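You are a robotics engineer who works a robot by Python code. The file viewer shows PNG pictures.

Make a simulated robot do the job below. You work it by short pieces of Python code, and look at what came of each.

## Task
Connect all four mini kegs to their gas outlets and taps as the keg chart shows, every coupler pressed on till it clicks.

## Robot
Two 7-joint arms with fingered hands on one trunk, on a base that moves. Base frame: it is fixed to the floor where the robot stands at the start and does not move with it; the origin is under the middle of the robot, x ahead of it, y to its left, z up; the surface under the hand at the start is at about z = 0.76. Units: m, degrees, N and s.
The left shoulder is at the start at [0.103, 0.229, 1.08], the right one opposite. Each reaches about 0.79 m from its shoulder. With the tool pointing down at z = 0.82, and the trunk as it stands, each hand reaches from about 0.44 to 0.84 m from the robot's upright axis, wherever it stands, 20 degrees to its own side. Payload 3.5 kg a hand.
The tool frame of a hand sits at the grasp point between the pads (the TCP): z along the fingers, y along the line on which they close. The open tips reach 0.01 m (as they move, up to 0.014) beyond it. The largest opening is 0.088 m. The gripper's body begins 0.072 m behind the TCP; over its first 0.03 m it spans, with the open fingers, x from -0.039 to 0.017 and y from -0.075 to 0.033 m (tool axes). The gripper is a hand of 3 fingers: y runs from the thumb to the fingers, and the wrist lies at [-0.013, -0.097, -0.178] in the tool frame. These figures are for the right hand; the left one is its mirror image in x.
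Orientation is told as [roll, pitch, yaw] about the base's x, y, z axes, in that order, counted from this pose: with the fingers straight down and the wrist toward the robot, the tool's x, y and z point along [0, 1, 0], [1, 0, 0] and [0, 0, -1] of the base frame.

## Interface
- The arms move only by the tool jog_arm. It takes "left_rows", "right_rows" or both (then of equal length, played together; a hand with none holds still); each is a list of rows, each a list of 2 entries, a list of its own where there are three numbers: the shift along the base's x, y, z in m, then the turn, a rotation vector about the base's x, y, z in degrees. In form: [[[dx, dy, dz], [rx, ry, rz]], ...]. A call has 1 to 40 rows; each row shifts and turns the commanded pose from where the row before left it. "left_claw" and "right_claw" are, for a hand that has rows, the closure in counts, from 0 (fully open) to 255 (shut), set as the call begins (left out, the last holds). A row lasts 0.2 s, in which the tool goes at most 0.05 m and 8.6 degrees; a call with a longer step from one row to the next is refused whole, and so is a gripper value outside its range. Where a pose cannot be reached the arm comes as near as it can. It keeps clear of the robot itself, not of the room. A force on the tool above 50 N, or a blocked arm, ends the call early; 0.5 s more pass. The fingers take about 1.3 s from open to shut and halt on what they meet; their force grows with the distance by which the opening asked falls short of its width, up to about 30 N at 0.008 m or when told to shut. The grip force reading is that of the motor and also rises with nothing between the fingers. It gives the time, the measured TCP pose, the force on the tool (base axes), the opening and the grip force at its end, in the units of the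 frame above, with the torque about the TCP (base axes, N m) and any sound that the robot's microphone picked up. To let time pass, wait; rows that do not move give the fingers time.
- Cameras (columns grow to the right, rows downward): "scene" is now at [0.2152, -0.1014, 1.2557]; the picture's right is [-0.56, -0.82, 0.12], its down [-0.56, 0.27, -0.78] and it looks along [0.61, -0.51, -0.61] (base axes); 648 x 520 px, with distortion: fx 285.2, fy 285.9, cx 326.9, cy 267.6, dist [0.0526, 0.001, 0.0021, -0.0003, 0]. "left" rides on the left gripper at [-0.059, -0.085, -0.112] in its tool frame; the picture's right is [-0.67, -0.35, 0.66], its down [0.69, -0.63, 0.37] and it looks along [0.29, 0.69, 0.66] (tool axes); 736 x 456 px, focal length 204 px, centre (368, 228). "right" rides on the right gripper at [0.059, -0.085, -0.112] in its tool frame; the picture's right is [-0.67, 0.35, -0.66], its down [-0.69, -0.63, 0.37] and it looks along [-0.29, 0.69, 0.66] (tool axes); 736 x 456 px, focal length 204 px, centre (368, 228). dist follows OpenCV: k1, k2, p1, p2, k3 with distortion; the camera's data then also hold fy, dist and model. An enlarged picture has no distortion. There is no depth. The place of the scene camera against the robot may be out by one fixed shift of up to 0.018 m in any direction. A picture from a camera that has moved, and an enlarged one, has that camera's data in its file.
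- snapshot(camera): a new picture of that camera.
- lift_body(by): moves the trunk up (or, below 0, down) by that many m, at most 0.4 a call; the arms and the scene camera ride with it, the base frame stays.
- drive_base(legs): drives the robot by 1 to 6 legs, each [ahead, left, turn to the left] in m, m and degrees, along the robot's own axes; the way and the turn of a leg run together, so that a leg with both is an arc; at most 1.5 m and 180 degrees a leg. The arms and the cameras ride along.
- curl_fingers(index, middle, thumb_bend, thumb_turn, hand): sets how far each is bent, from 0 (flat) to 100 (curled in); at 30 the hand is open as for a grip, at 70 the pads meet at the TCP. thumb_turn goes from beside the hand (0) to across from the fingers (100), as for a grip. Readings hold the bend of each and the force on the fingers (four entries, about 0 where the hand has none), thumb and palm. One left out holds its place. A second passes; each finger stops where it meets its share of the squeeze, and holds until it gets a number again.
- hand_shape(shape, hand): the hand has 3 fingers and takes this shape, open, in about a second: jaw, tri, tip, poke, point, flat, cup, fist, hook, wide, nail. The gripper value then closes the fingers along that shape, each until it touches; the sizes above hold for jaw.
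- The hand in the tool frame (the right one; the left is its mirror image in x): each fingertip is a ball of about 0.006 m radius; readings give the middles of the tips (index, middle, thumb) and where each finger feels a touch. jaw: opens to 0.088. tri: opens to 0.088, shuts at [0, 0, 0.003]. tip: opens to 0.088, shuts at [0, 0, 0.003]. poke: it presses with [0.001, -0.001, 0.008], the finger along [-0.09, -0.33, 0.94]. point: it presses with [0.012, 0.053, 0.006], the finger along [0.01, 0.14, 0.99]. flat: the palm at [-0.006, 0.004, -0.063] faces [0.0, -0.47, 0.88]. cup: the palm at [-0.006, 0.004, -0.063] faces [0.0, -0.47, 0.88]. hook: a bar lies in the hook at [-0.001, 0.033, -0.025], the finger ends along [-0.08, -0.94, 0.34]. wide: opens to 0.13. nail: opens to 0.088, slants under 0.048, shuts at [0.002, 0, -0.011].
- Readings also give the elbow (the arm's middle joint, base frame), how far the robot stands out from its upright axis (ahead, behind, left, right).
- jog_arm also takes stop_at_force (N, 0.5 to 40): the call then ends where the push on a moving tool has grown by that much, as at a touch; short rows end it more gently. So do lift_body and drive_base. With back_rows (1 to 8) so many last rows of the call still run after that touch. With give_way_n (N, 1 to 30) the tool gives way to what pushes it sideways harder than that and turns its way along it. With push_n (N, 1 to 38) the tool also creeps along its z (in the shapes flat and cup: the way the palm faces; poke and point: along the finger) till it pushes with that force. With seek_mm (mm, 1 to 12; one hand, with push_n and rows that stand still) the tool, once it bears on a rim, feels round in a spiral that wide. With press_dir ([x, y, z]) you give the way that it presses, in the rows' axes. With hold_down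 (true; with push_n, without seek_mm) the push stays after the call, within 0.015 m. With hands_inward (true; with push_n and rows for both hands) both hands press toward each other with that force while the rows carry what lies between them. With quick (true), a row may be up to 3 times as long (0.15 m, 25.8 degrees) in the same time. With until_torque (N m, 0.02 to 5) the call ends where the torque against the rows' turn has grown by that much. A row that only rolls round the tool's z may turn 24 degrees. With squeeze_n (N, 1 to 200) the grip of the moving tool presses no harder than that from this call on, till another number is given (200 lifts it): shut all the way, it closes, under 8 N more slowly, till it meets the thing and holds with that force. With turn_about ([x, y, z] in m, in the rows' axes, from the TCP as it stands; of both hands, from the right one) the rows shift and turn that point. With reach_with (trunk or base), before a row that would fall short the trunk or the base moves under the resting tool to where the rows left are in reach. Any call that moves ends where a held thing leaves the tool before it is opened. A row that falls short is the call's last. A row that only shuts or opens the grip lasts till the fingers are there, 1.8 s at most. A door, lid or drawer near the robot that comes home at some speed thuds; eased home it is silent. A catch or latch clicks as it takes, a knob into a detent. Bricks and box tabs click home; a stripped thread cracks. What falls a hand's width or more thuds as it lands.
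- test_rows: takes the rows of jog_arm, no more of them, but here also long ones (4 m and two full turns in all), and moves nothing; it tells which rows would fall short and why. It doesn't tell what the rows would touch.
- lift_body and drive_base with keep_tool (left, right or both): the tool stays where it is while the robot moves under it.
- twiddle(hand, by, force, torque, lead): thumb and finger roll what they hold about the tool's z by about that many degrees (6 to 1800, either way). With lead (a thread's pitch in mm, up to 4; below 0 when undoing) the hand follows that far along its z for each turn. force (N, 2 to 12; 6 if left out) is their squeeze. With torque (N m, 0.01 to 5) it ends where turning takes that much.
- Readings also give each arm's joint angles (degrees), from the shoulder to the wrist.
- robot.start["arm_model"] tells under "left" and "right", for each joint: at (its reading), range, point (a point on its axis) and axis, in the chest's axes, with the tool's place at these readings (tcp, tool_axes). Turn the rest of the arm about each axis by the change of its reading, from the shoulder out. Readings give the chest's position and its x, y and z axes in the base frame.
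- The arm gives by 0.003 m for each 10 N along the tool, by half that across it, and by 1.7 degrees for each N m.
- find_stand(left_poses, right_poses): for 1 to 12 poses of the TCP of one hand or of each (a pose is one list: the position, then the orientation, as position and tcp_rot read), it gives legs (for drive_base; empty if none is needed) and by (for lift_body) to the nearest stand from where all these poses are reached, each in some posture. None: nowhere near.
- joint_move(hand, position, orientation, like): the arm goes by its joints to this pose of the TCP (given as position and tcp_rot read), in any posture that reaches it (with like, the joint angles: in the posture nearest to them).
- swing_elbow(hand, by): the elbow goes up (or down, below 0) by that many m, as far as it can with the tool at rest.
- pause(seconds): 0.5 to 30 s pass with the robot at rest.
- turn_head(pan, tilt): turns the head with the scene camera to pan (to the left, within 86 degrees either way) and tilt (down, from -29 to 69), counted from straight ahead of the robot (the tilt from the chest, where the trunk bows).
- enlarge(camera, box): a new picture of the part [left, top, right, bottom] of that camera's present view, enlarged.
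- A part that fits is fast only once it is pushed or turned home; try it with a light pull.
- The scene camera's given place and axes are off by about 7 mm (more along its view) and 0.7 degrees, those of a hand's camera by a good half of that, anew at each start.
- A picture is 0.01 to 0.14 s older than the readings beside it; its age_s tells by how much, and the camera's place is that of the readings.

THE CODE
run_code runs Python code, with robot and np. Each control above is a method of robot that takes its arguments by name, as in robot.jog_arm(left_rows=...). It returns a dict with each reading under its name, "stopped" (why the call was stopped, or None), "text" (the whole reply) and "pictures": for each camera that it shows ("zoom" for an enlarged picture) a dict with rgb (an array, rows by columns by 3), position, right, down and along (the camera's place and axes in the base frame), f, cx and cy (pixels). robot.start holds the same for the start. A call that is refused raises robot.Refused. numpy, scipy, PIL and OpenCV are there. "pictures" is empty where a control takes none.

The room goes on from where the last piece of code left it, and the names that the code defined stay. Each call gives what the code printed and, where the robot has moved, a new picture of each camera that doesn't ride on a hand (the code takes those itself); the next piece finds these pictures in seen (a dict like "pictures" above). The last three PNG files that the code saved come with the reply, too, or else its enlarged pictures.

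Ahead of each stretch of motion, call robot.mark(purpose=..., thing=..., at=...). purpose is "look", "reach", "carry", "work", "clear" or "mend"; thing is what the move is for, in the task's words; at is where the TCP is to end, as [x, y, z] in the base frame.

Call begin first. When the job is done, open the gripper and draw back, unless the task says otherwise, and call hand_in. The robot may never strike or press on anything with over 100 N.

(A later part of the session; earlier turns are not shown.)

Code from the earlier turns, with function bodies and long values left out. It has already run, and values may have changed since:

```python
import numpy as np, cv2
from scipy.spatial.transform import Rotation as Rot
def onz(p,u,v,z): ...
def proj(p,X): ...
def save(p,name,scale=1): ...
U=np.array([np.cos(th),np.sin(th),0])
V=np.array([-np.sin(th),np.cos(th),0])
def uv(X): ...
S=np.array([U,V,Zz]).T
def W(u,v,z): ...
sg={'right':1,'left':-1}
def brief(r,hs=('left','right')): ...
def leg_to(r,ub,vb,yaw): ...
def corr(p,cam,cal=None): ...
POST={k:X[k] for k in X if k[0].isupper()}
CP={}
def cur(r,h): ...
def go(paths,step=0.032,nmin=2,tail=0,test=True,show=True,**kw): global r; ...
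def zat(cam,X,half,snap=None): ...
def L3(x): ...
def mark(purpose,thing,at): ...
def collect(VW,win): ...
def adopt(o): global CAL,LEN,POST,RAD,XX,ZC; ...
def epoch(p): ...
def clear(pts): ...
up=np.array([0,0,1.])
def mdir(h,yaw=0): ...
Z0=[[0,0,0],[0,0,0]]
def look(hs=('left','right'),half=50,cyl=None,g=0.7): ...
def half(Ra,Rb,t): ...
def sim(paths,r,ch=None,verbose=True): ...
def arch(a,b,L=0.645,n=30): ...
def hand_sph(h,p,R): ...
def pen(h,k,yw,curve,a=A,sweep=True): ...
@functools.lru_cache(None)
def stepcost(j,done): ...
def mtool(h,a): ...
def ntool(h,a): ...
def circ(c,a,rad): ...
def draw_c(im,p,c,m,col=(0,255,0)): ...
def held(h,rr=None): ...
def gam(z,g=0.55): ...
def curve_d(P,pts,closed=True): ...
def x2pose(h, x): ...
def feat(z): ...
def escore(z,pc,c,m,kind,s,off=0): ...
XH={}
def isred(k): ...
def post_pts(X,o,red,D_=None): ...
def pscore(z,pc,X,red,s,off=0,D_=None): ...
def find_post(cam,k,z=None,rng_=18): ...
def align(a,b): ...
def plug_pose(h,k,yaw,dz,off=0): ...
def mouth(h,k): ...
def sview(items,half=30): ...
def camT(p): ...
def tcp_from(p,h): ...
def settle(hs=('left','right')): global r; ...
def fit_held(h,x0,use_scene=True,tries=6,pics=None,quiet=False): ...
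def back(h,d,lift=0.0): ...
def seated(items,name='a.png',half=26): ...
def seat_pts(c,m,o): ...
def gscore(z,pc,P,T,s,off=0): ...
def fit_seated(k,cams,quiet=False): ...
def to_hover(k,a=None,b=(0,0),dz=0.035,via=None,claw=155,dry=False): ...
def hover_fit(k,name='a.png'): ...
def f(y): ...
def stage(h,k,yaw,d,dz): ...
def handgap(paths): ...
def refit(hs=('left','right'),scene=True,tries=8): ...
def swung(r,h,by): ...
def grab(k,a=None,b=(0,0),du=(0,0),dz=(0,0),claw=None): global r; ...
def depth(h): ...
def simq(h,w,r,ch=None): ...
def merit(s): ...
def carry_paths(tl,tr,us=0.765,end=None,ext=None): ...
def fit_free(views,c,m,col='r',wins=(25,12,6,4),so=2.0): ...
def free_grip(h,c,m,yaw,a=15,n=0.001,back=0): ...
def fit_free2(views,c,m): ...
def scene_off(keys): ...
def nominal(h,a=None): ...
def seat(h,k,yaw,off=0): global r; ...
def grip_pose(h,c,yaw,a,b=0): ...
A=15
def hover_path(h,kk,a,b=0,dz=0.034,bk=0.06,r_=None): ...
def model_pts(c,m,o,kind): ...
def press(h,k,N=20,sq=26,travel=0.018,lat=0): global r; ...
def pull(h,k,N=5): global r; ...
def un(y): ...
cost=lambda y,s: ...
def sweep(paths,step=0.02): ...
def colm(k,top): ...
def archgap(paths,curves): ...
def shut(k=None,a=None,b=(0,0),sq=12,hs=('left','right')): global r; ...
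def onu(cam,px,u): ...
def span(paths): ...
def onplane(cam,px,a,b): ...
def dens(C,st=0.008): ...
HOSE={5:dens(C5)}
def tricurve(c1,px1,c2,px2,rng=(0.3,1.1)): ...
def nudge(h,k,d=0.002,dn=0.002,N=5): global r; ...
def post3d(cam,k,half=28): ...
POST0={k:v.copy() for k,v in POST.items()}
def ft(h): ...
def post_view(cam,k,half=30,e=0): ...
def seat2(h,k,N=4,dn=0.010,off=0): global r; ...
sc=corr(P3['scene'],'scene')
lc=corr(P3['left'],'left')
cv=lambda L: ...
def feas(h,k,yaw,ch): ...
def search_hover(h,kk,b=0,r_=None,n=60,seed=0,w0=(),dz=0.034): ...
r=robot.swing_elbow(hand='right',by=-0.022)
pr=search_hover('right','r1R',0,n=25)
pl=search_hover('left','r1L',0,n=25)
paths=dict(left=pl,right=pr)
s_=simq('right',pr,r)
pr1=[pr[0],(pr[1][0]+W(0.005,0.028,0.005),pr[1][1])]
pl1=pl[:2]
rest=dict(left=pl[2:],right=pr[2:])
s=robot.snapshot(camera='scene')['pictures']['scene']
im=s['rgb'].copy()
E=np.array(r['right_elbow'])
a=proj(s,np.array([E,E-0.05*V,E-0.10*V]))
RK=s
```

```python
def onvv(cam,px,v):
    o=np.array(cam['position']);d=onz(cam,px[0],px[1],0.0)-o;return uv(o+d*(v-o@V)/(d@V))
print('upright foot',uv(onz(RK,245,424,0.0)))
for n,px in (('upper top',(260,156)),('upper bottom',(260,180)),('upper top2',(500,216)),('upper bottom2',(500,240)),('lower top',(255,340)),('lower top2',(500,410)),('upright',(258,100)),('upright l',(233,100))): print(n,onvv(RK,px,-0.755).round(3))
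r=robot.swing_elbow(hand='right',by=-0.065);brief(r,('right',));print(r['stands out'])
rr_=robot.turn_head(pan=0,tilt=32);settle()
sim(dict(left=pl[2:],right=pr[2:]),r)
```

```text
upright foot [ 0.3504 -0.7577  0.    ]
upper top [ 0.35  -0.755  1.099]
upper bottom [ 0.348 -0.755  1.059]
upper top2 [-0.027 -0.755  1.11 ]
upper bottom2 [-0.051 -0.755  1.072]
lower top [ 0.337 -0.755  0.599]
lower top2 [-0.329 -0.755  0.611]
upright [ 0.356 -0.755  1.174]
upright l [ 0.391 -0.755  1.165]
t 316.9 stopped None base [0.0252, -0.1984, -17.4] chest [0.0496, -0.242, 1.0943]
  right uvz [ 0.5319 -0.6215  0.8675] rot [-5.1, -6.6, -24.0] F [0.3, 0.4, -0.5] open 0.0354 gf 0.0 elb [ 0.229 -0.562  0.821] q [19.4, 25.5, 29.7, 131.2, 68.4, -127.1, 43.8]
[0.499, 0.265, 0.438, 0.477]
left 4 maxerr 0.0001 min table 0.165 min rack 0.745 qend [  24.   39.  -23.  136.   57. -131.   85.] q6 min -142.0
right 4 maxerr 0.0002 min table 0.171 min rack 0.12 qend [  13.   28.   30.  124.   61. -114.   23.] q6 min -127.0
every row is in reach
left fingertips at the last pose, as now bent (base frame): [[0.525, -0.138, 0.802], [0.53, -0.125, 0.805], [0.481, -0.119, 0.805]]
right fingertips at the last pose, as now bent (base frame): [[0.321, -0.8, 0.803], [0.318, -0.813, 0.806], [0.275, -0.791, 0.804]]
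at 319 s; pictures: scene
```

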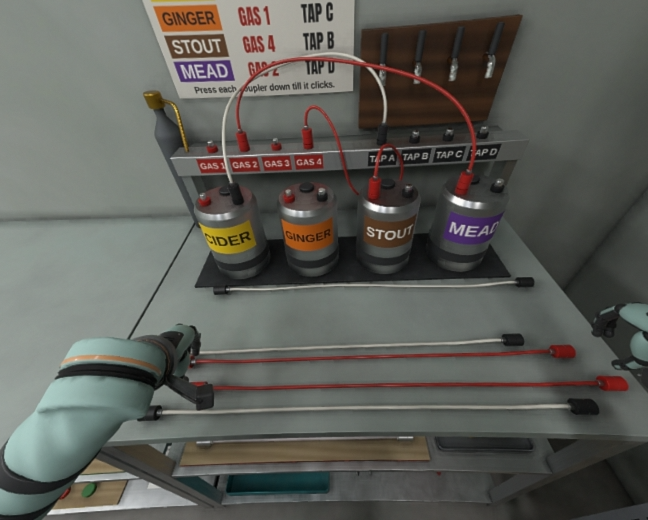

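```python
def clear(pts):
    P=np.array([uv(p) for p in pts]);Q=np.vstack([np.linspace(P[1],P[3],12),np.linspace(P[3],P[4],6),np.linspace(P[4],P[5],10)])
    tb=np.hypot(np.maximum(0,0.435-Q[:,0]),np.maximum(0,Q[:,2]-0.76)).min()
    dv=np.maximum(0,Q[:,1]+0.755);post=np.hypot(np.maximum(0,np.abs(Q[:,0]-0.37)-0.02),dv)
    shelf=np.sqrt(np.maximum(0,Q[:,0]-0.39)**2+dv**2+np.maximum(0,np.abs(Q[:,2]-1.08)-0.02)**2)
    return round(tb,3),round(min(post.min(),shelf.min(),(np.hypot(np.maximum(0,Q[:,0]-0.39),dv)+0.03).min()),3)
mark('reach','red gas line for the GINGER keg',grip_pose('left',*CP['r1L'],A)[0])
go(dict(left=pl[2:],right=pr[2:]),step=0.024,tail=1);settle();hover_fit('r1')
```

```text
t 320.6 stopped None base [0.0252, -0.1984, -17.4] chest [0.0491, -0.2422, 1.0942]
  left uvz [0.5185 0.0287 0.8072] rot [15.0, -0.4, -17.2] F [-0.3, 1.3, -0.8] open 0.0347 gf 0.1 elb [0.261 0.236 0.861] q [25.5, 41.9, -25.6, 134.6, 55.5, -127.2, 86.1]
  right uvz [ 0.5208 -0.6697  0.8075] rot [-14.9, -0.2, -16.5] F [-0.3, 0.2, -0.2] open 0.0354 gf 0.0 elb [ 0.197 -0.566  0.82 ] q [13.2, 26.2, 30.0, 122.7, 59.6, -113.5, 20.4]
   err left [ 1.   1.2 -0. ] 0.4
   err right [-0.2 -0.2  0.3] 0.3
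   out [0.492, 0.265, 0.469, 0.51] {}
r1L [0.5172 0.0306 0.772 ] was [0.5175 0.0305 0.7716] -0.5 0.86 50 clear (np.float64(0.168), np.float64(0.749))
r1R [ 0.5213 -0.6705  0.772 ] was [ 0.521  -0.6725  0.7716] 1.5 1.11 48 clear (np.float64(0.167), np.float64(0.12))
at 321 s; pictures: scene, a.png
```

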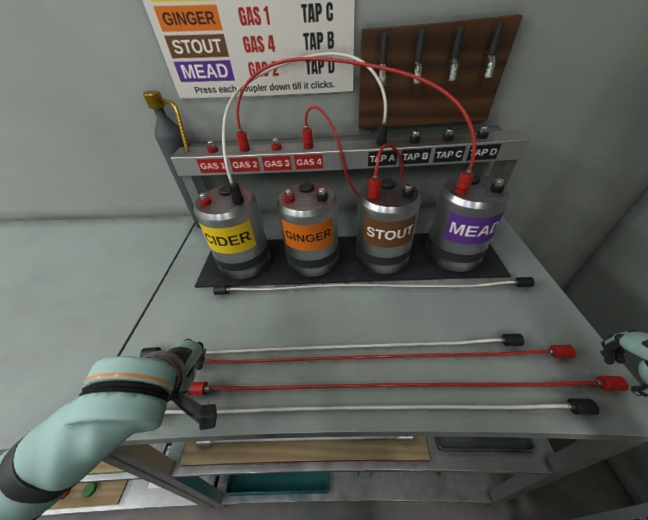

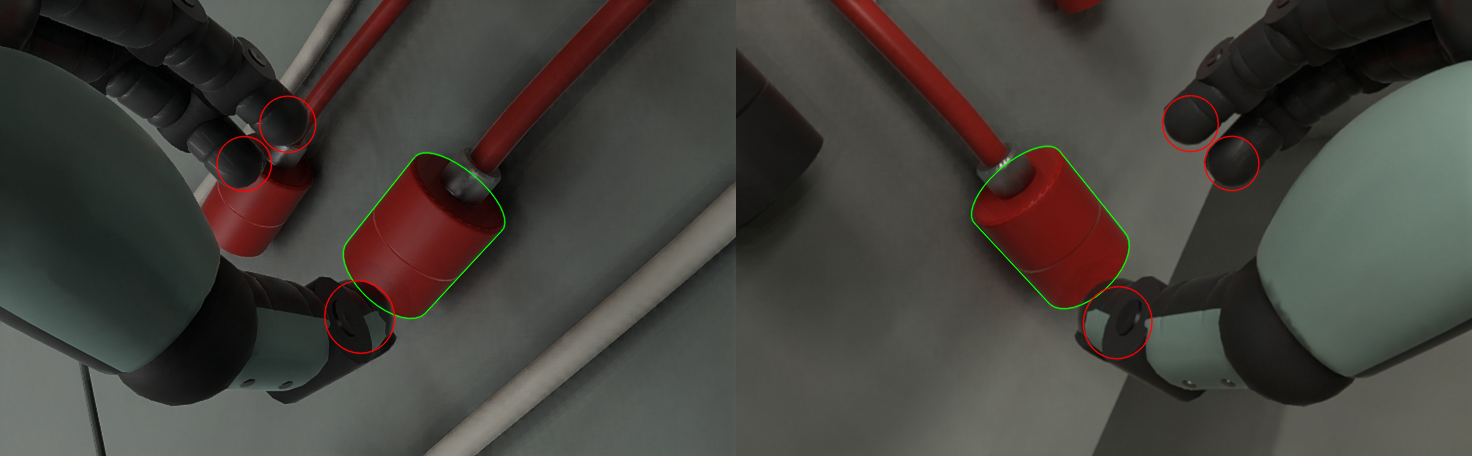

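```python
for k in('r1L','r1R'): CP[k]=(CP[k][0],0.3)
ok=grab('r1',claw=168)
if ok:
    shut('r1')
    for hh in sg: nominal(hh)
    refit(scene=False,tries=4)
    for hh in sg: depth(hh)
```

```text
t 322.0 stopped None base [0.0252, -0.1984, -17.4] chest [0.0498, -0.24, 1.0951]
  left uvz [0.5185 0.0267 0.7738] rot [15.0, 0.1, -16.8] F [-0.1, -0.2, 0.1] open 0.031 gf 0.0 elb [0.255 0.241 0.862] q [24.1, 43.2, -30.3, 131.2, 48.3, -118.8, 85.0]
  right uvz [ 0.5218 -0.6698  0.7739] rot [-14.8, 0.2, -17.1] F [0.1, 1.0, 0.6] open 0.0303 gf 0.1 elb [ 0.184 -0.553  0.811] q [10.9, 23.5, 28.4, 119.7, 53.1, -105.3, 15.4]
   err left [ 1.3 -0.9  0.2] 0.2
   err right [ 0.5 -2.3  0.3] 0.3
   out [0.491, 0.265, 0.474, 0.508] {}
settled err {'left': array([ 0. , -1.3,  0.3]), 'right': array([ 0.6, -1.4,  0.1])}
t 323.4 stopped None base [0.0252, -0.1984, -17.4] chest [0.0498, -0.2401, 1.095]
  left uvz [0.5186 0.0277 0.7729] rot [15.1, -0.1, -16.9] F [-0.2, -0.6, -0.2] open 0.017 gf 12.4 elb [0.255 0.245 0.864] q [24.0, 43.5, -30.4, 131.2, 48.1, -118.3, 84.7]
  right uvz [ 0.5214 -0.6695  0.7734] rot [-14.8, 0.2, -17.1] F [0.0, -0.8, -1.2] open 0.0189 gf 12.0 elb [ 0.183 -0.552  0.81 ] q [11.0, 23.4, 28.3, 119.8, 53.0, -105.5, 15.6]
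left [7.1, 4.6, 0.0, 0.0, 11.5, 0.1] [[-0.0043, 0.0121, 0.0031], [0.0093, 0.0135, 0.0032], [-0.0001, -0.0169, 0.0018]]
right [7.2, 3.2, 0.0, 0.0, 10.6, 0.1] [[0.005, 0.0145, 0.0041], [-0.0093, 0.015, 0.0023], [0.0001, -0.0166, 0.0026]]
left in hand mm [ 1.5 -1.7  1. ] tilt [15.9 -2.6] off [-0. -1.] score -66.6 tipdist [14.  15.5 15.3] along [-5.6  7.4 -0.6]
     mouths [(np.float64(-66.6), [14.7, -2.3, 4.7], [16.0, -3.0]), (np.float64(-66.4), [14.7, -2.4, 4.6], [16.0, -3.0]), (np.float64(-66.3), [14.6, -2.4, 4.6], [16.0, -3.0])]
     [7.1, 4.6, 0.0, 0.0, 11.5, 0.1]
right in hand mm [-1.1 -1.   1.9] tilt [14.8  0.3] off [7. 2.] score -67.0 tipdist [15.9 16.  15.7] along [-5.3  8.1 -1.1]
     mouths [(np.float64(-67.0), [-14.4, -0.9, 5.4], [15.0, 0.0]), (np.float64(-67.0), [-14.4, -0.8, 5.5], [15.0, 0.0]), (np.float64(-66.9), [-14.4, -0.6, 5.8], [15.0, 0.0])]
     [7.2, 3.2, 0.0, 0.0, 10.6, 0.1]
    right tips beyond the axis, mm (index, middle, thumb) [ 3.7 -1.7  1. ]
    left tips beyond the axis, mm (index, middle, thumb) [3.7 0.  1.3]
at 323 s; pictures: scene, l.png, r.png
```

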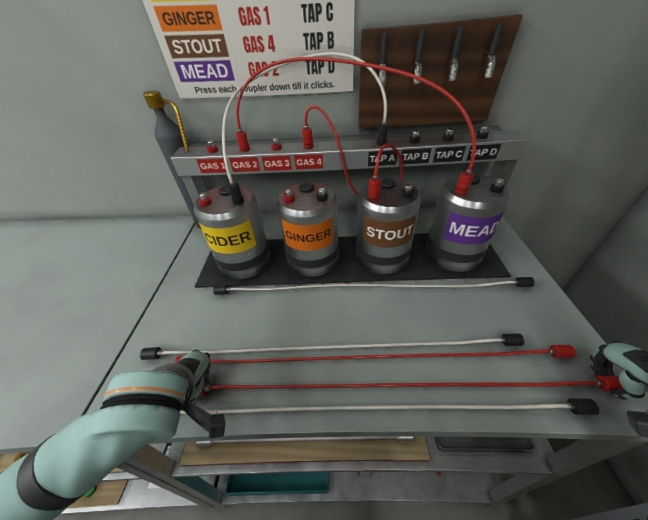

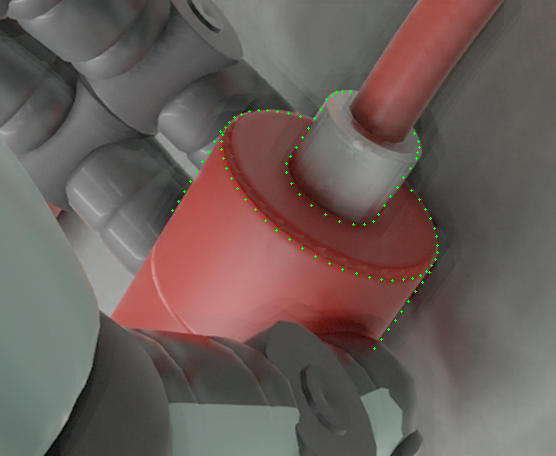

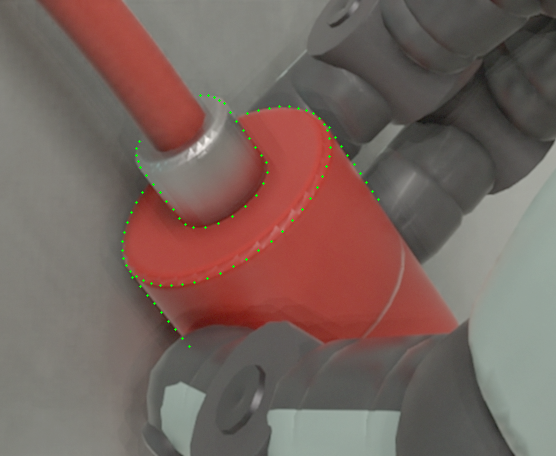

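```python
z=zat('scene',W(0.99,0.12,1.08),50);zc=corr(z,'scene');save(gam(z,0.7),'a.png')
print(uv(onz(sc,172.7,161.7,POST['G1'][2]-0.0225)))
br=cv([(218,485),(205,430),(192,375),(175,330),(140,310)])
Cbr=tricurve(sc,br,lc,[(396,182),(402,172),(409,160),(413,148),(415,140)],(0.5,0.9))
```

```text
[0.9778 0.1211 1.0089]
(172.66666666666669, 161.66666666666666) [0.967 0.115 1.014] 4.8
(168.33333333333331, 143.33333333333334) [0.968 0.108 1.049] 0.2
(164.0, 125.0) [0.933 0.083 1.094] 0.2
(158.33333333333334, 110.0) [0.953 0.092 1.111] 6.8
(146.66666666666666, 103.33333333333333) [1.005 0.136 1.107] 6.0
at 323 s; pictures: a.png
```

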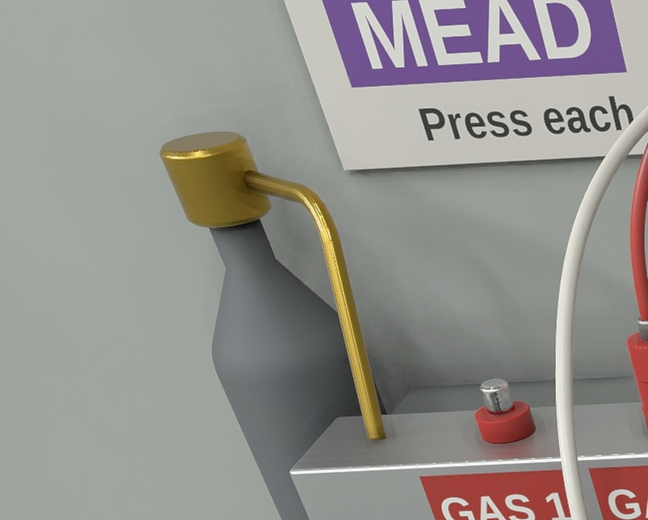

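```python
PIPE=np.array([W(0.978,0.121,z_) for z_ in np.arange(1.01,1.11,0.008)])
def lean(R,du,dv): return Rot.from_rotvec(np.radians(du*V-dv*U)).as_matrix()@R
def search_carry(h,end,n=20,seed=1,dv=0.014):
    p,R=cur(r,h);P=uv(p);T=uv(end[0]);res=[]
    for zm in(0.90,0.95,0.99):
        for fr in(0.58,0.45,0.32):
            w=[(p+W(0.0,sg[h]*dv,0.05),half(R,end[1],0.05)),(W(0.5*P[0]+0.5*T[0],0.55*P[1]+0.45*T[1],zm),half(R,end[1],fr)),end]
            s_=simq(h,w,r);res.append((merit(s_)-0.002*abs(fr-0.5)-0.01*abs(zm-0.95),w,zm,fr,s_))
    res.sort(key=lambda x:-x[0]);print(h,res[0][2:4],{k:np.round(v,3) for k,v in res[0][4].items()});return res[0][1]
YL,YR=24,38
QL=plug_pose('left','G1',YL,0.012)[1];QR=plug_pose('right','Gr',YR,0.012)[1];QR0=plug_pose('right','Gr',25,0.012)[1]
wl=search_carry('left',(W(0.675,0.055,1.07),lean(QL,4,0)),dv=0.006);wr=search_carry('right',(W(0.665,-0.47,1.07),lean(QR0,4,0)),dv=0.022)
paths=dict(left=wl,right=wr);sim(paths,r);handgap(paths);span(paths)
```

```text
left (0.95, 0.45) {'err': np.float64(0.0), 'table': np.float64(0.132), 'rack': np.float64(0.748), 'q': array([  43.367,   20.897,    6.152,  129.238,   29.757, -109.094,  132.995]), 'q6': np.float64(-136.026), 'q7': np.float64(132.995)}
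right (0.99, 0.58) {'err': np.float64(0.0), 'table': np.float64(0.107), 'rack': np.float64(0.128), 'q': array([  49.013,    3.135,   14.867,  131.598,   22.462, -111.418,  115.01 ]), 'q6': np.float64(-138.326), 'q7': np.float64(115.01)}
left 23 maxerr 0.0001 min table 0.132 min rack 0.748 qend [  43.   21.    6.  129.   30. -109.  133.] q6 min -136.0
right 23 maxerr 0.0002 min table 0.107 min rack 0.127 qend [  49.    3.   15.  132.   23. -112.  115.] q6 min -138.0
every row is in reach
left fingertips at the last pose, as now bent (base frame): [[0.674, -0.14, 1.073], [0.67, -0.137, 1.06], [0.652, -0.161, 1.069]]
right fingertips at the last pose, as now bent (base frame): [[0.503, -0.661, 1.073], [0.498, -0.662, 1.06], [0.496, -0.632, 1.07]]
hand gap 0.393 keg gap 0.146
span [0.648, 0.635, 0.624, 0.618, 0.613, 0.611, 0.61, 0.609, 0.609, 0.608, 0.606, 0.603, 0.599, 0.595, 0.589, 0.582, 0.574, 0.565, 0.556, 0.545, 0.534, 0.525, 0.522]
tiltL [2.0, 3.0, 6.0, 10.0, 14.0, 18.0, 23.0, 27.0, 31.0, 35.0, 39.0, 44.0, 48.0, 52.0, 57.0, 61.0, 65.0, 70.0, 74.0, 78.0, 83.0, 85.0, 86.0]
tiltR [1.0, 3.0, 5.0, 9.0, 13.0, 17.0, 22.0, 26.0, 30.0, 34.0, 39.0, 43.0, 47.0, 52.0, 56.0, 61.0, 65.0, 70.0, 74.0, 78.0, 83.0, 85.0, 86.0]
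at 323 s; pictures: scene
```

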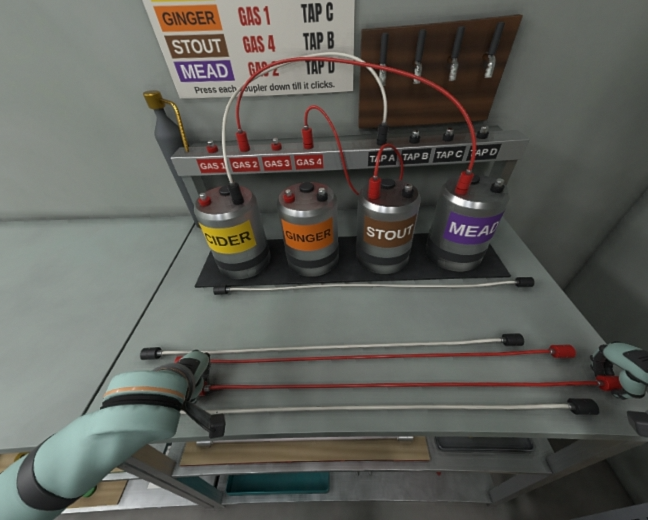

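```python
wr[1]=(wr[1][0]+0.04*V,wr[1][1]);wl[1]=(wl[1][0]-0.005*V,wl[1][1]);paths=dict(left=wl,right=wr);span(paths);print(simq('right',wr,r))
mark('carry','red gas line for the GINGER keg',wl[-1][0])
go(paths,tail=0)
print(r['left_opening'],r['right_opening'])
if not r['stopped']:
    r=robot.drive_base(legs=[leg_to(r,0.170,-0.183,0)]);brief(r);settle()
    refit(scene=False,tries=3)
    for hh in sg: depth(hh)
    P3={c:robot.snapshot(camera=c)['pictures'][c] for c in('left','right')}
    save(np.vstack([P3['left']['rgb'],P3['right']['rgb']]),'a.png')
```

```text
span [0.649, 0.636, 0.623, 0.612, 0.603, 0.595, 0.588, 0.582, 0.577, 0.571, 0.566, 0.56, 0.555, 0.551, 0.546, 0.542, 0.538, 0.535, 0.531, 0.528, 0.525, 0.523, 0.522]
tiltL [2.0, 3.0, 6.0, 10.0, 14.0, 18.0, 23.0, 27.0, 31.0, 35.0, 39.0, 44.0, 48.0, 52.0, 57.0, 61.0, 65.0, 70.0, 74.0, 78.0, 83.0, 85.0, 86.0]
tiltR [1.0, 3.0, 5.0, 9.0, 13.0, 17.0, 22.0, 26.0, 30.0, 34.0, 39.0, 43.0, 47.0, 52.0, 56.0, 61.0, 65.0, 70.0, 74.0, 78.0, 83.0, 85.0, 86.0]
{'err': np.float64(0.00014859306416704053), 'table': np.float64(0.107), 'rack': np.float64(0.127), 'q': array([  48.6904,    4.469 ,   14.1155,  131.5986,   23.3572, -111.9283,  116.6218]), 'q6': np.float64(-142.0849214078943), 'q7': np.float64(116.62184534029778)}
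t 329.3 stopped None base [0.0252, -0.1984, -17.4] chest [0.0508, -0.241, 1.0945]
  left uvz [0.6762 0.0579 1.0684] rot [-70.4, -1.5, 49.0] F [0.8, 0.7, 0.0] open 0.0158 gf 12.0 elb [0.347 0.138 0.854] q [42.5, 20.6, 6.2, 128.5, 27.8, -106.6, 131.5]
  right uvz [ 0.6668 -0.4695  1.0685] rot [71.6, 2.0, -82.4] F [0.1, -0.6, -0.5] open 0.0165 gf 12.1 elb [ 0.362 -0.454  0.855] q [46.5, 11.5, 9.7, 131.0, 26.6, -112.3, 124.8]
   err left [ 1.2  2.9 -1.6] 0.7
   err right [ 1.8  0.5 -1.5] 0.1
   out [0.614, 0.265, 0.355, 0.351] {}
0.0158 0.0165
t 331.0 stopped None base [0.1058, -0.226, -17.3] chest [0.1554, -0.2578, 1.091]
  left uvz [0.7654 0.0575 1.0669] rot [-70.3, -1.6, 48.5] F [1.0, 0.1, -0.2] open 0.0158 gf 11.7 elb [0.443 0.123 0.856] q [43.9, 19.0, 4.8, 132.1, 28.0, -111.8, 132.8]
  right uvz [ 0.7539 -0.4711  1.0678] rot [71.4, 2.3, -82.6] F [-0.1, 0.1, -1.7] open 0.0163 gf 11.6 elb [ 0.445 -0.459  0.851] q [45.9, 11.6, 13.5, 134.2, 30.8, -115.1, 124.3]
left in hand mm [ 1.3 -1.8  1.7] tilt [12.8 -3.4] off [2. 5.] score -63.6 tipdist [14.3 14.7 15.2] along [-7.4  7.  -0.4]
     mouths [(np.float64(-63.6), [14.6, -2.6, 4.7], [13.0, -3.0]), (np.float64(-63.6), [14.6, -2.6, 4.6], [13.0, -3.0]), (np.float64(-63.5), [14.6, -2.6, 4.7], [13.0, -3.0])]
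     [6.5, 5.3, 0.0, 0.0, 11.8, 0.0]
right in hand mm [-1.5 -0.3  3.7] tilt [15.2  2.3] off [-1. -0.] score -62.7 tipdist [14.5 15.1 14.6] along [-6.1  9.4 -2.1]
     mouths [(np.float64(-62.7), [-14.7, 0.3, 7.3], [15.0, 2.0]), (np.float64(-62.7), [-14.7, 0.3, 7.4], [15.0, 2.0]), (np.float64(-62.6), [-14.8, 0.4, 7.5], [15.0, 2.0])]
     [7.4, 3.1, 0.0, 0.0, 10.3, 0.0]
    right tips beyond the axis, mm (index, middle, thumb) [ 1.6 -3.4 -0. ]
    left tips beyond the axis, mm (index, middle, thumb) [2.6 0.2 0.4]
at 332 s; pictures: scene, l.png, r.png, a.png
```

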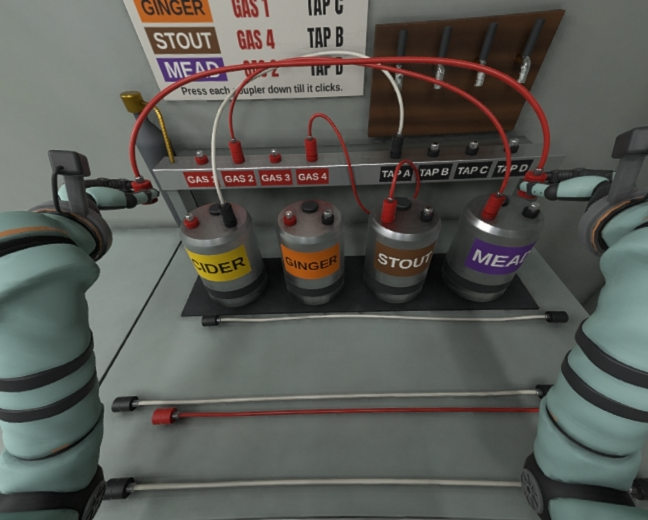

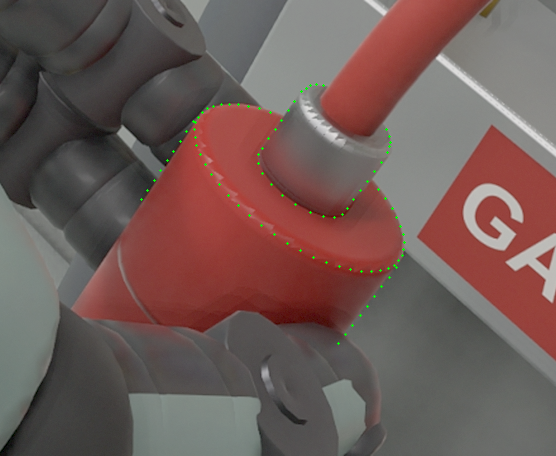

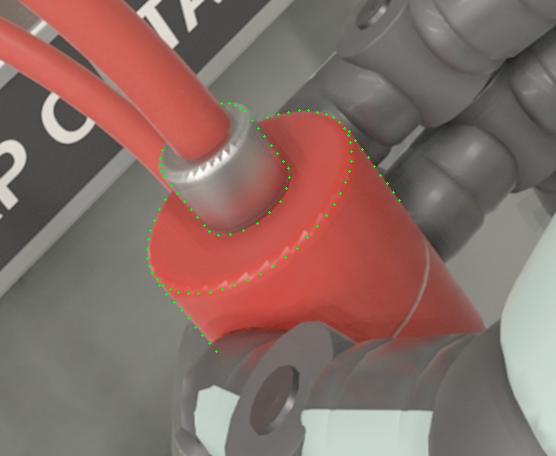

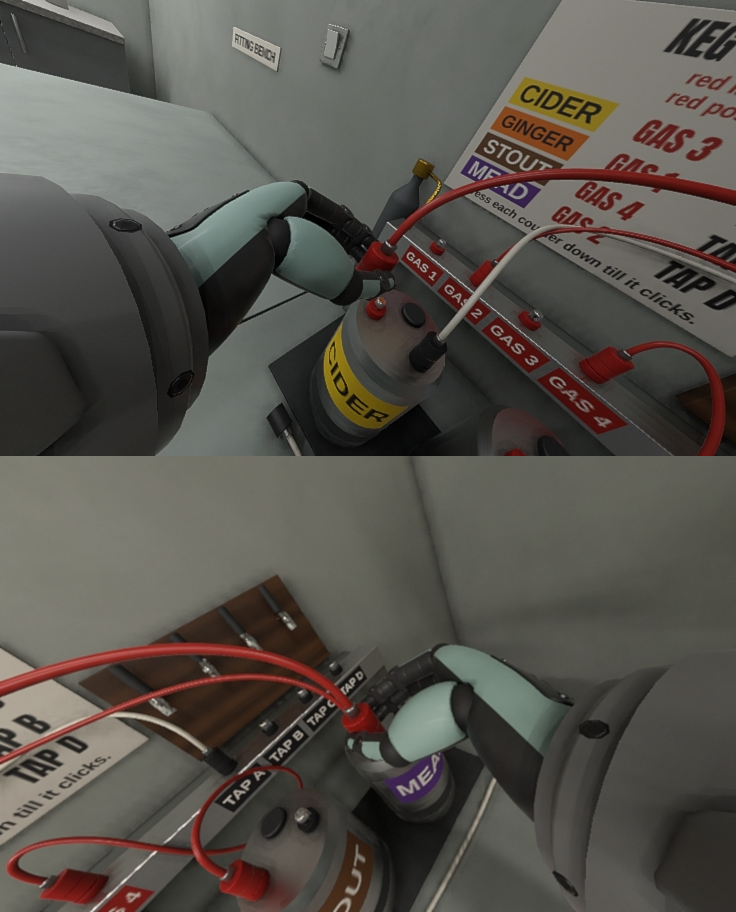

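```python
POST['G1']=POST0['G1']+W(-0.002,0.0006,0.002)
QL=plug_pose('left','G1',YL,0.012)[1];QR=plug_pose('right','Gr',YR,0.012)[1]
wl=[(W(0.875,0.058,1.085),lean(QL,3,0)),(W(0.95,0.057,1.072),lean(QL,2,0)),plug_pose('left','G1',YL,0.011)]
wr=[(W(0.765,-0.345,1.07),lean(half(cur(r,'right')[1],QR,0.5),4,-4)),(W(0.792,-0.19,1.032),lean(QR,4,-4)),plug_pose('right','Gr',YR,0.009)]
paths=dict(left=wl,right=wr);sim(paths,r);handgap(paths)
archgap(paths,{'5':HOSE[5],'4':HOSE[4],'pipe':PIPE,'Sr':colm('Sr',0.06),'Gb':colm('Gb',0.001),'Cr':colm('Cr',0.001)})
mark('carry','red gas line: GAS 1 to the GINGER keg',wr[-1][0])
go(paths,step=0.028,tail=1,squeeze_n=10);settle()
refit(scene=False,tries=2)
for hh in sg: depth(hh)
print(mouth('left','G1'),mouth('right','Gr'))
save(np.hstack([post_view('left','G1'),post_view('right','Gr')]),'a.png')
```

```text
left 14 maxerr 0.0002 min table 0.095 min rack 0.792 qend [ 63.  28.  -6.  80.   8. -64. 134.] q6 min -113.0
right 14 maxerr 0.0003 min table 0.083 min rack 0.303 qend [ 61.  -2. -29.  93.  -3. -90. 153.] q6 min -121.0
every row is in reach
left fingertips at the last pose, as now bent (base frame): [[0.96, -0.223, 1.065], [0.958, -0.222, 1.051], [0.939, -0.245, 1.06]]
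right fingertips at the last pose, as now bent (base frame): [[0.764, -0.383, 1.007], [0.761, -0.385, 0.994], [0.751, -0.356, 1.004]]
hand gap 0.107 keg gap 0.032
left 22 {'5': (np.float64(0.035), 21), '4': (np.float64(0.049), 20), 'pipe': (np.float64(0.005), 21), 'Sr': (np.float64(0.305), 21), 'Gb': (np.float64(0.216), 21), 'Cr': (np.float64(0.053), 21)}
right 22 {'5': (np.float64(0.086), 21), '4': (np.float64(0.071), 0), 'pipe': (np.float64(0.27), 21), 'Sr': (np.float64(0.045), 12), 'Gb': (np.float64(0.022), 20), 'Cr': (np.float64(0.158), 21)}
t 336.5 stopped None base [0.1083, -0.2283, -17.3] chest [0.153, -0.2571, 1.0924]
  left uvz [0.9741 0.0627 1.0601] rot [-76.9, -3.6, 48.7] F [-0.6, 0.7, 0.0] open 0.0162 gf 9.4 elb [0.516 0.135 0.949] q [63.6, 28.6, -7.6, 78.1, 7.5, -62.6, 134.3]
  right uvz [ 0.8301 -0.1298  1.0024] rot [74.9, 2.8, -69.4] F [0.1, 0.5, 0.3] open 0.0178 gf 9.8 elb [ 0.49  -0.361  0.902] q [62.3, 1.4, -32.6, 92.2, 0.0, -91.8, 157.9]
   err left [0.3 3.  0.3] 0.4
   err right [-4.3  1.4 -0.2] 0.5
   out [0.825, 0.263, 0.379, 0.324] {}
left in hand mm [ 1.3 -1.7  1.6] tilt [13.2 -3. ] off [6. 1.] score -59.9 tipdist [14.  15.  15.2] along [-7.2  7.8 -0.5]
     mouths [(np.float64(-59.9), [14.6, -2.4, 4.7], [13.0, -3.0]), (np.float64(-54.0), [14.9, -2.0, 4.1], [11.0, -3.0])]
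     [5.1, 4.7, 0.0, 0.1, 9.7, 0.0]
right in hand mm [-0.9 -0.5  3.5] tilt [15.5  1.4] off [ 6. -8.] score -65.1 tipdist [14.7 16.5 15.1] along [-6.3  7.9 -1.4]
     mouths [(np.float64(-65.1), [-14.1, -0.1, 7.2], [16.0, 1.0]), (np.float64(-64.8), [-14.2, -0.0, 7.5], [16.0, 1.0])]
     [7.1, 2.2, 0.1, 0.1, 9.1, 0.1]
    right tips beyond the axis, mm (index, middle, thumb) [ 2.1 -2.7 -0.7]
    left tips beyond the axis, mm (index, middle, thumb) [2.8 0.3 0.5]
(array([ 0.8,  3.9, 12.2]), array([0.4, 0.6])) (array([-3.1,  1.5, 10.9]), array([-0.6,  1.2]))
at 337 s; pictures: scene, l.png, r.png, a.png
```

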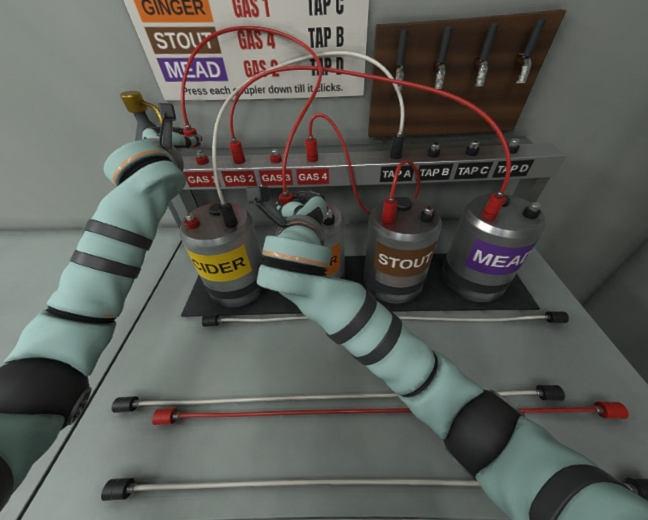

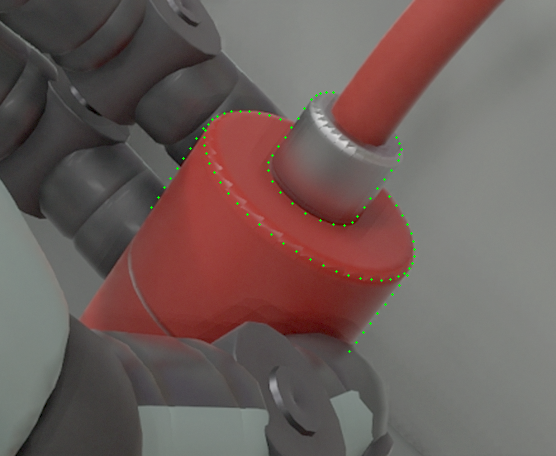

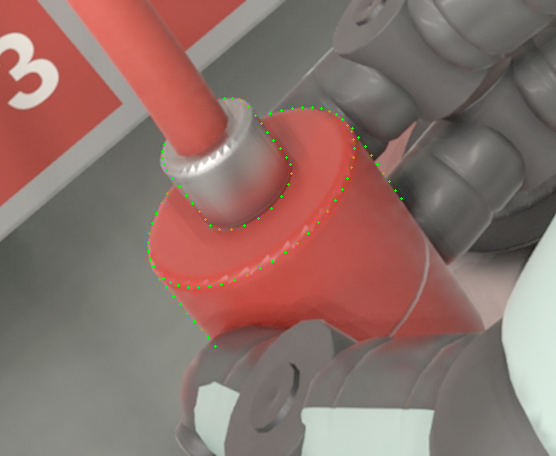

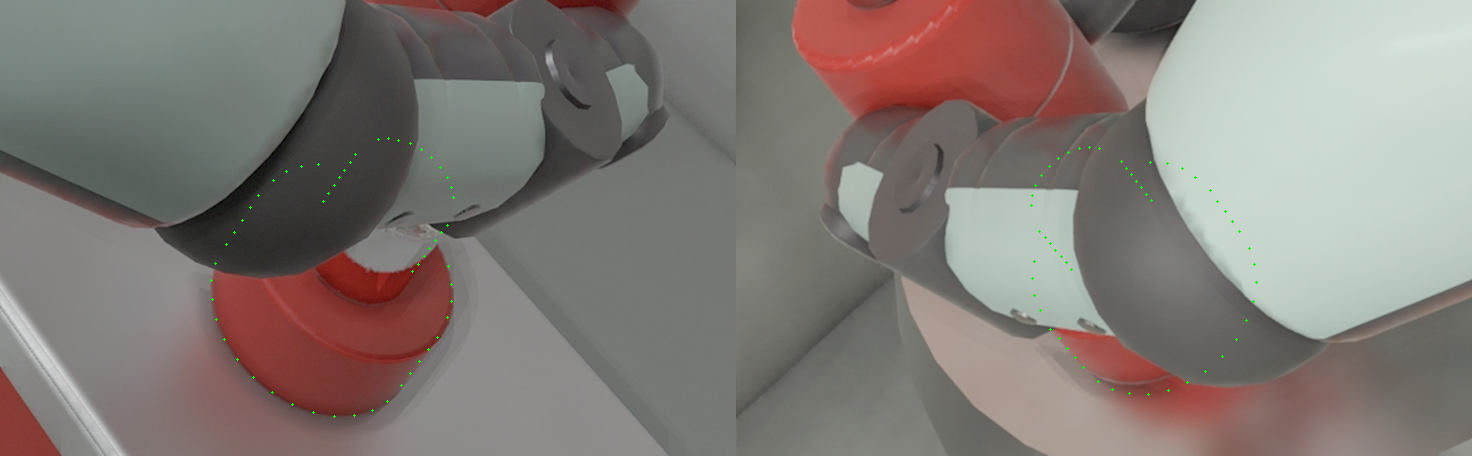

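```python
POST['Gr']=POST0['Gr']+W(0.0003,-0.0008,0.001)
h='right';mark('work','red coupler onto the GINGER gas post',plug_pose(h,'Gr',YR,-0.011)[0])
z=seat2(h,'Gr')
refit((h,),scene=False,tries=2);depth(h);print(mouth(h,'Gr'))
save(post_view('right','Gr'),'a.png')
```

```text
seat Gr 338.3 stopped in row 6 (ri None ('F', array([-0.8,  3. , -3.8]), 'M', array([-0.01,  0.05,  0.01])) [6.4, 1.1, 0.0, 0.0, 10.3, 0.0] mouth (array([-0.4, -0.6, -3.8]), array([-0.6,  1.2]))
right in hand mm [-0.6 -1.5  3.7] tilt [17.1 -3.6] off [8. 2.] score -64.1 tipdist [15.1 16.7 15.3] along [-7.4  6.2 -0.8]
     mouths [(np.float64(-64.1), [-13.7, -2.4, 7.7], [17.0, -4.0]), (np.float64(-63.8), [-13.8, -2.2, 7.9], [17.0, -4.0])]
     [6.4, 1.1, 0.0, 0.0, 10.3, 0.0]
    right tips beyond the axis, mm (index, middle, thumb) [ 2.  -4.5 -1.6]
(array([-1.3,  1.5, -3.4]), array([-2.5,  6.1]))
at 338 s; pictures: scene, r.png, a.png
```

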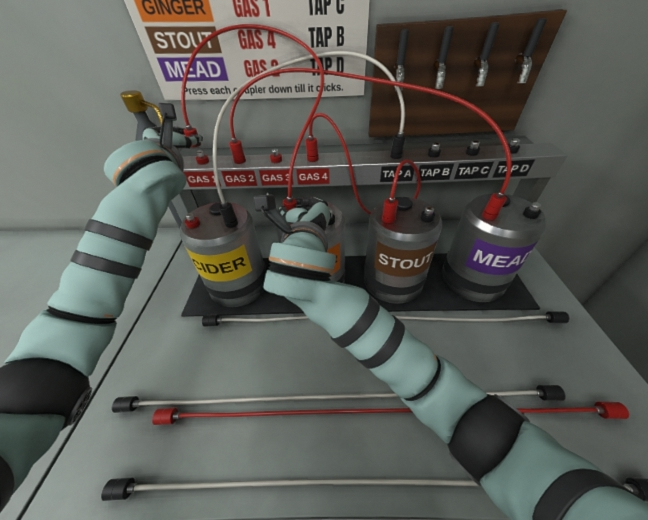

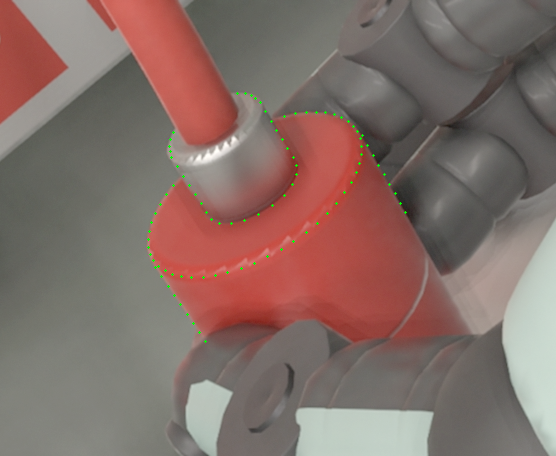

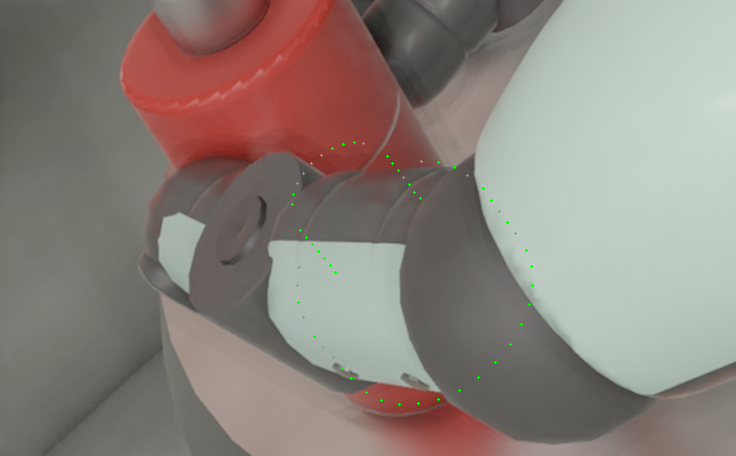

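```python
hd=press(h,'Gr',N=20,sq=22,travel=0.027,lat=W(0.0002,0.003,-0.001));print(r['t'],ft(h),r[h+'_fingertips'])
refit((h,),scene=False,tries=3);depth(h);print(mouth(h,'Gr'))
save(post_view('right','Gr'),'a.png')
```

```text
press Gr stopped in row 6 (right hand): the force on the tool changed HEARD None F [-1.2, 1.9, 0.0] [14.5, 5.2, 0.0, 0.0, 23.1, 0.1] 0.0144
  mouth (array([-1.2,  0.4, -7.5]), array([-1.8,  6.5]))
340.0 ('F', array([-1.7,  1.5,  0. ]), 'M', array([0.04, 0.02, 0.03])) [[0.0061, 0.0139, 0.0037], [-0.01, 0.0118, 0.0014], [0.0036, -0.015, 0.0025]]
right in hand mm [ 1.7 -1.   3.6] tilt [17.4 -6. ] off [ 5. -8.] score -63.9 tipdist [14.4 14.9 14.2] along [-5.7  9.1 -0.6]
     mouths [(np.float64(-63.9), [-11.3, -2.4, 7.7], [17.0, -6.0]), (np.float64(-63.8), [-11.1, -2.6, 7.4], [17.0, -6.0]), (np.float64(-60.9), [-11.4, -3.0, 7.4], [17.0, -8.0])]
     [14.5, 5.2, 0.0, 0.0, 23.1, 0.1]
    right tips beyond the axis, mm (index, middle, thumb) [ 1.3 -5.6 -0.5]
(array([-0.7,  0.8, -5.1]), array([-3. ,  8.5]))
at 340 s; pictures: scene, r.png, a.png
```

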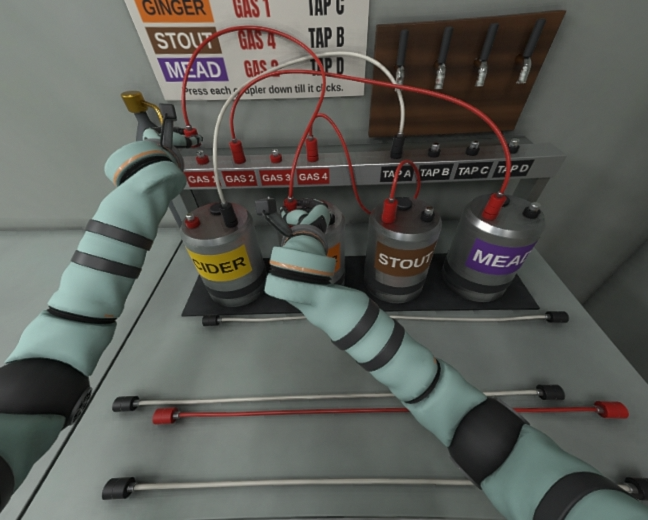

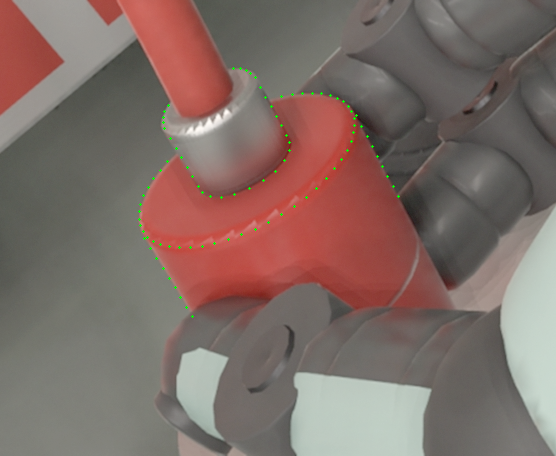

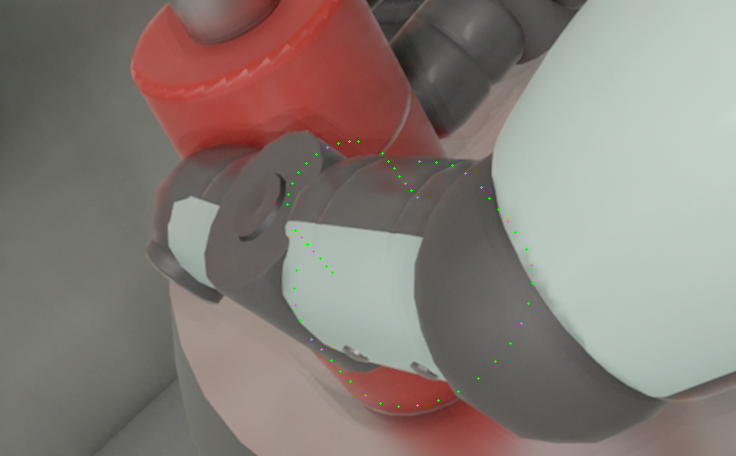

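```python
m=held(h)[1];d=np.r_[m[:2],0];d/=np.linalg.norm(d);ax=np.cross(up,d);print(S.T@d)
rows=[[L3(d*0.0022-0.0005*up),L3(ax*3.5)]]*2+[[L3(d*0.0005-0.004*up),[0,0,0]]]*7+[Z0]
r=robot.jog_arm(right_rows=rows,stop_at_force=22,squeeze_n=26);hd=r.get('heard');settle([h]);print(r['t'],r['stopped'] and r['stopped'][:20],'HEARD',hd,ft(h),r[h+'_fingertips'])
refit((h,),scene=False,tries=3);depth(h);print(mouth(h,'Gr'))
```

```text
[-0.3337  0.9427  0.    ]
342.0 stopped in row 7 (ri HEARD None ('F', array([-2.4, -0.6,  1. ]), 'M', array([0.  , 0.  , 0.02])) [[0.0073, 0.0147, 0.0048], [-0.0092, 0.0135, 0.0017], [0.0079, -0.0127, 0.0017]]
right in hand mm [5.7 1.3 4. ] tilt [31.4  5.6] off [-34.   1.] score -37.3 tipdist [13.5 14.7 13.7] along [ 0.4 12.7 -4.4]
     mouths [(np.float64(-37.3), [-5.9, 2.6, 11.1], [31.0, 6.0]), (np.float64(-35.0), [-5.4, 3.5, 11.1], [33.0, 9.0]), (np.float64(-25.0), [-10.9, -1.1, 5.6], [15.0, -5.0])]
     [19.1, 7.7, 0.0, 0.0, 27.5, 0.1]
    right tips beyond the axis, mm (index, middle, thumb) [ 1.6 -9.6 -0.8]
(array([ 4.7,  0.9, -6.9]), array([17.9,  1.2]))
at 342 s; pictures: scene, r.png
```

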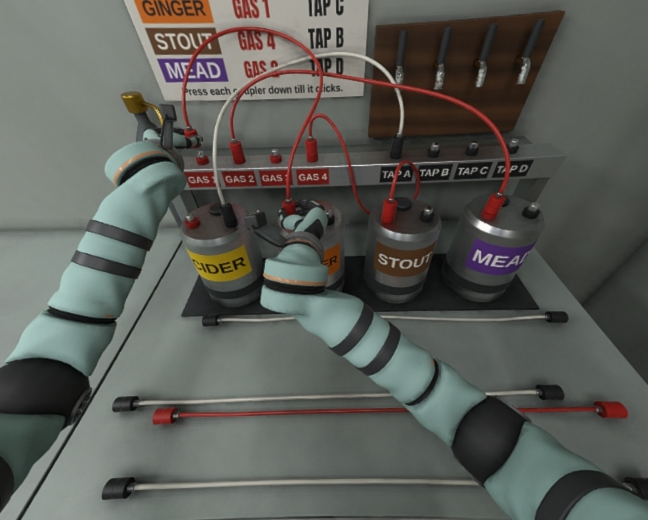

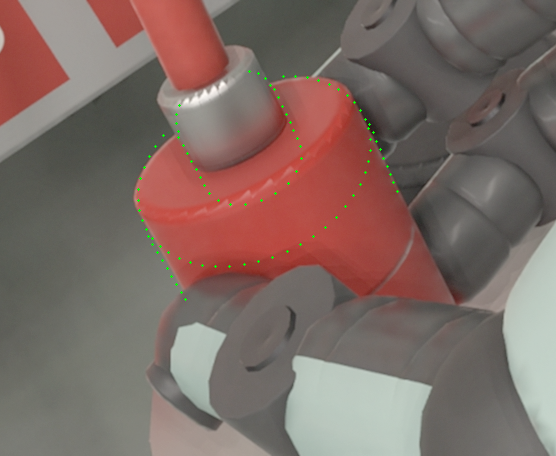

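```python
XH[h]=np.array([0.004,0.0,0.0035,15,-10]);refit((h,),scene=False,tries=4);depth(h);print(mouth(h,'Gr'),uv(cur(r,h)[0]),r['right_touch'])
z=zat('scene',POST['Gr']+0.005*up,30);save(np.hstack([post_view('right','Gr',45),cv2.resize(gam(z,0.6),(568,456))]),'a.png')
```

```text
right in hand mm [5.6 0.6 3. ] tilt [16.8 -8.9] off [-3. -3.] score -63.3 tipdist [13.9 15.9 13.5] along [-3.3 11.6 -0.5]
     mouths [(np.float64(-63.3), [-7.4, -1.5, 6.9], [17.0, -9.0]), (np.float64(-60.7), [-7.2, -0.8, 6.9], [18.0, -6.0]), (np.float64(-58.1), [-7.5, -2.2, 5.9], [13.0, -11.0])]
     [19.1, 7.7, 0.0, 0.0, 27.5, 0.1]
    right tips beyond the axis, mm (index, middle, thumb) [ 2.2 -5.5 -0.6]
(array([-1.3,  1.5, -7.5]), array([-2.3,  3.8])) [ 0.8326 -0.1316  0.9802] [[0.0084, 0.013, 0.0047], [-0.0083, 0.0089, 0.0025], [0.007, -0.0099, 0.0021]]
at 342 s; pictures: r.png, a.png
```

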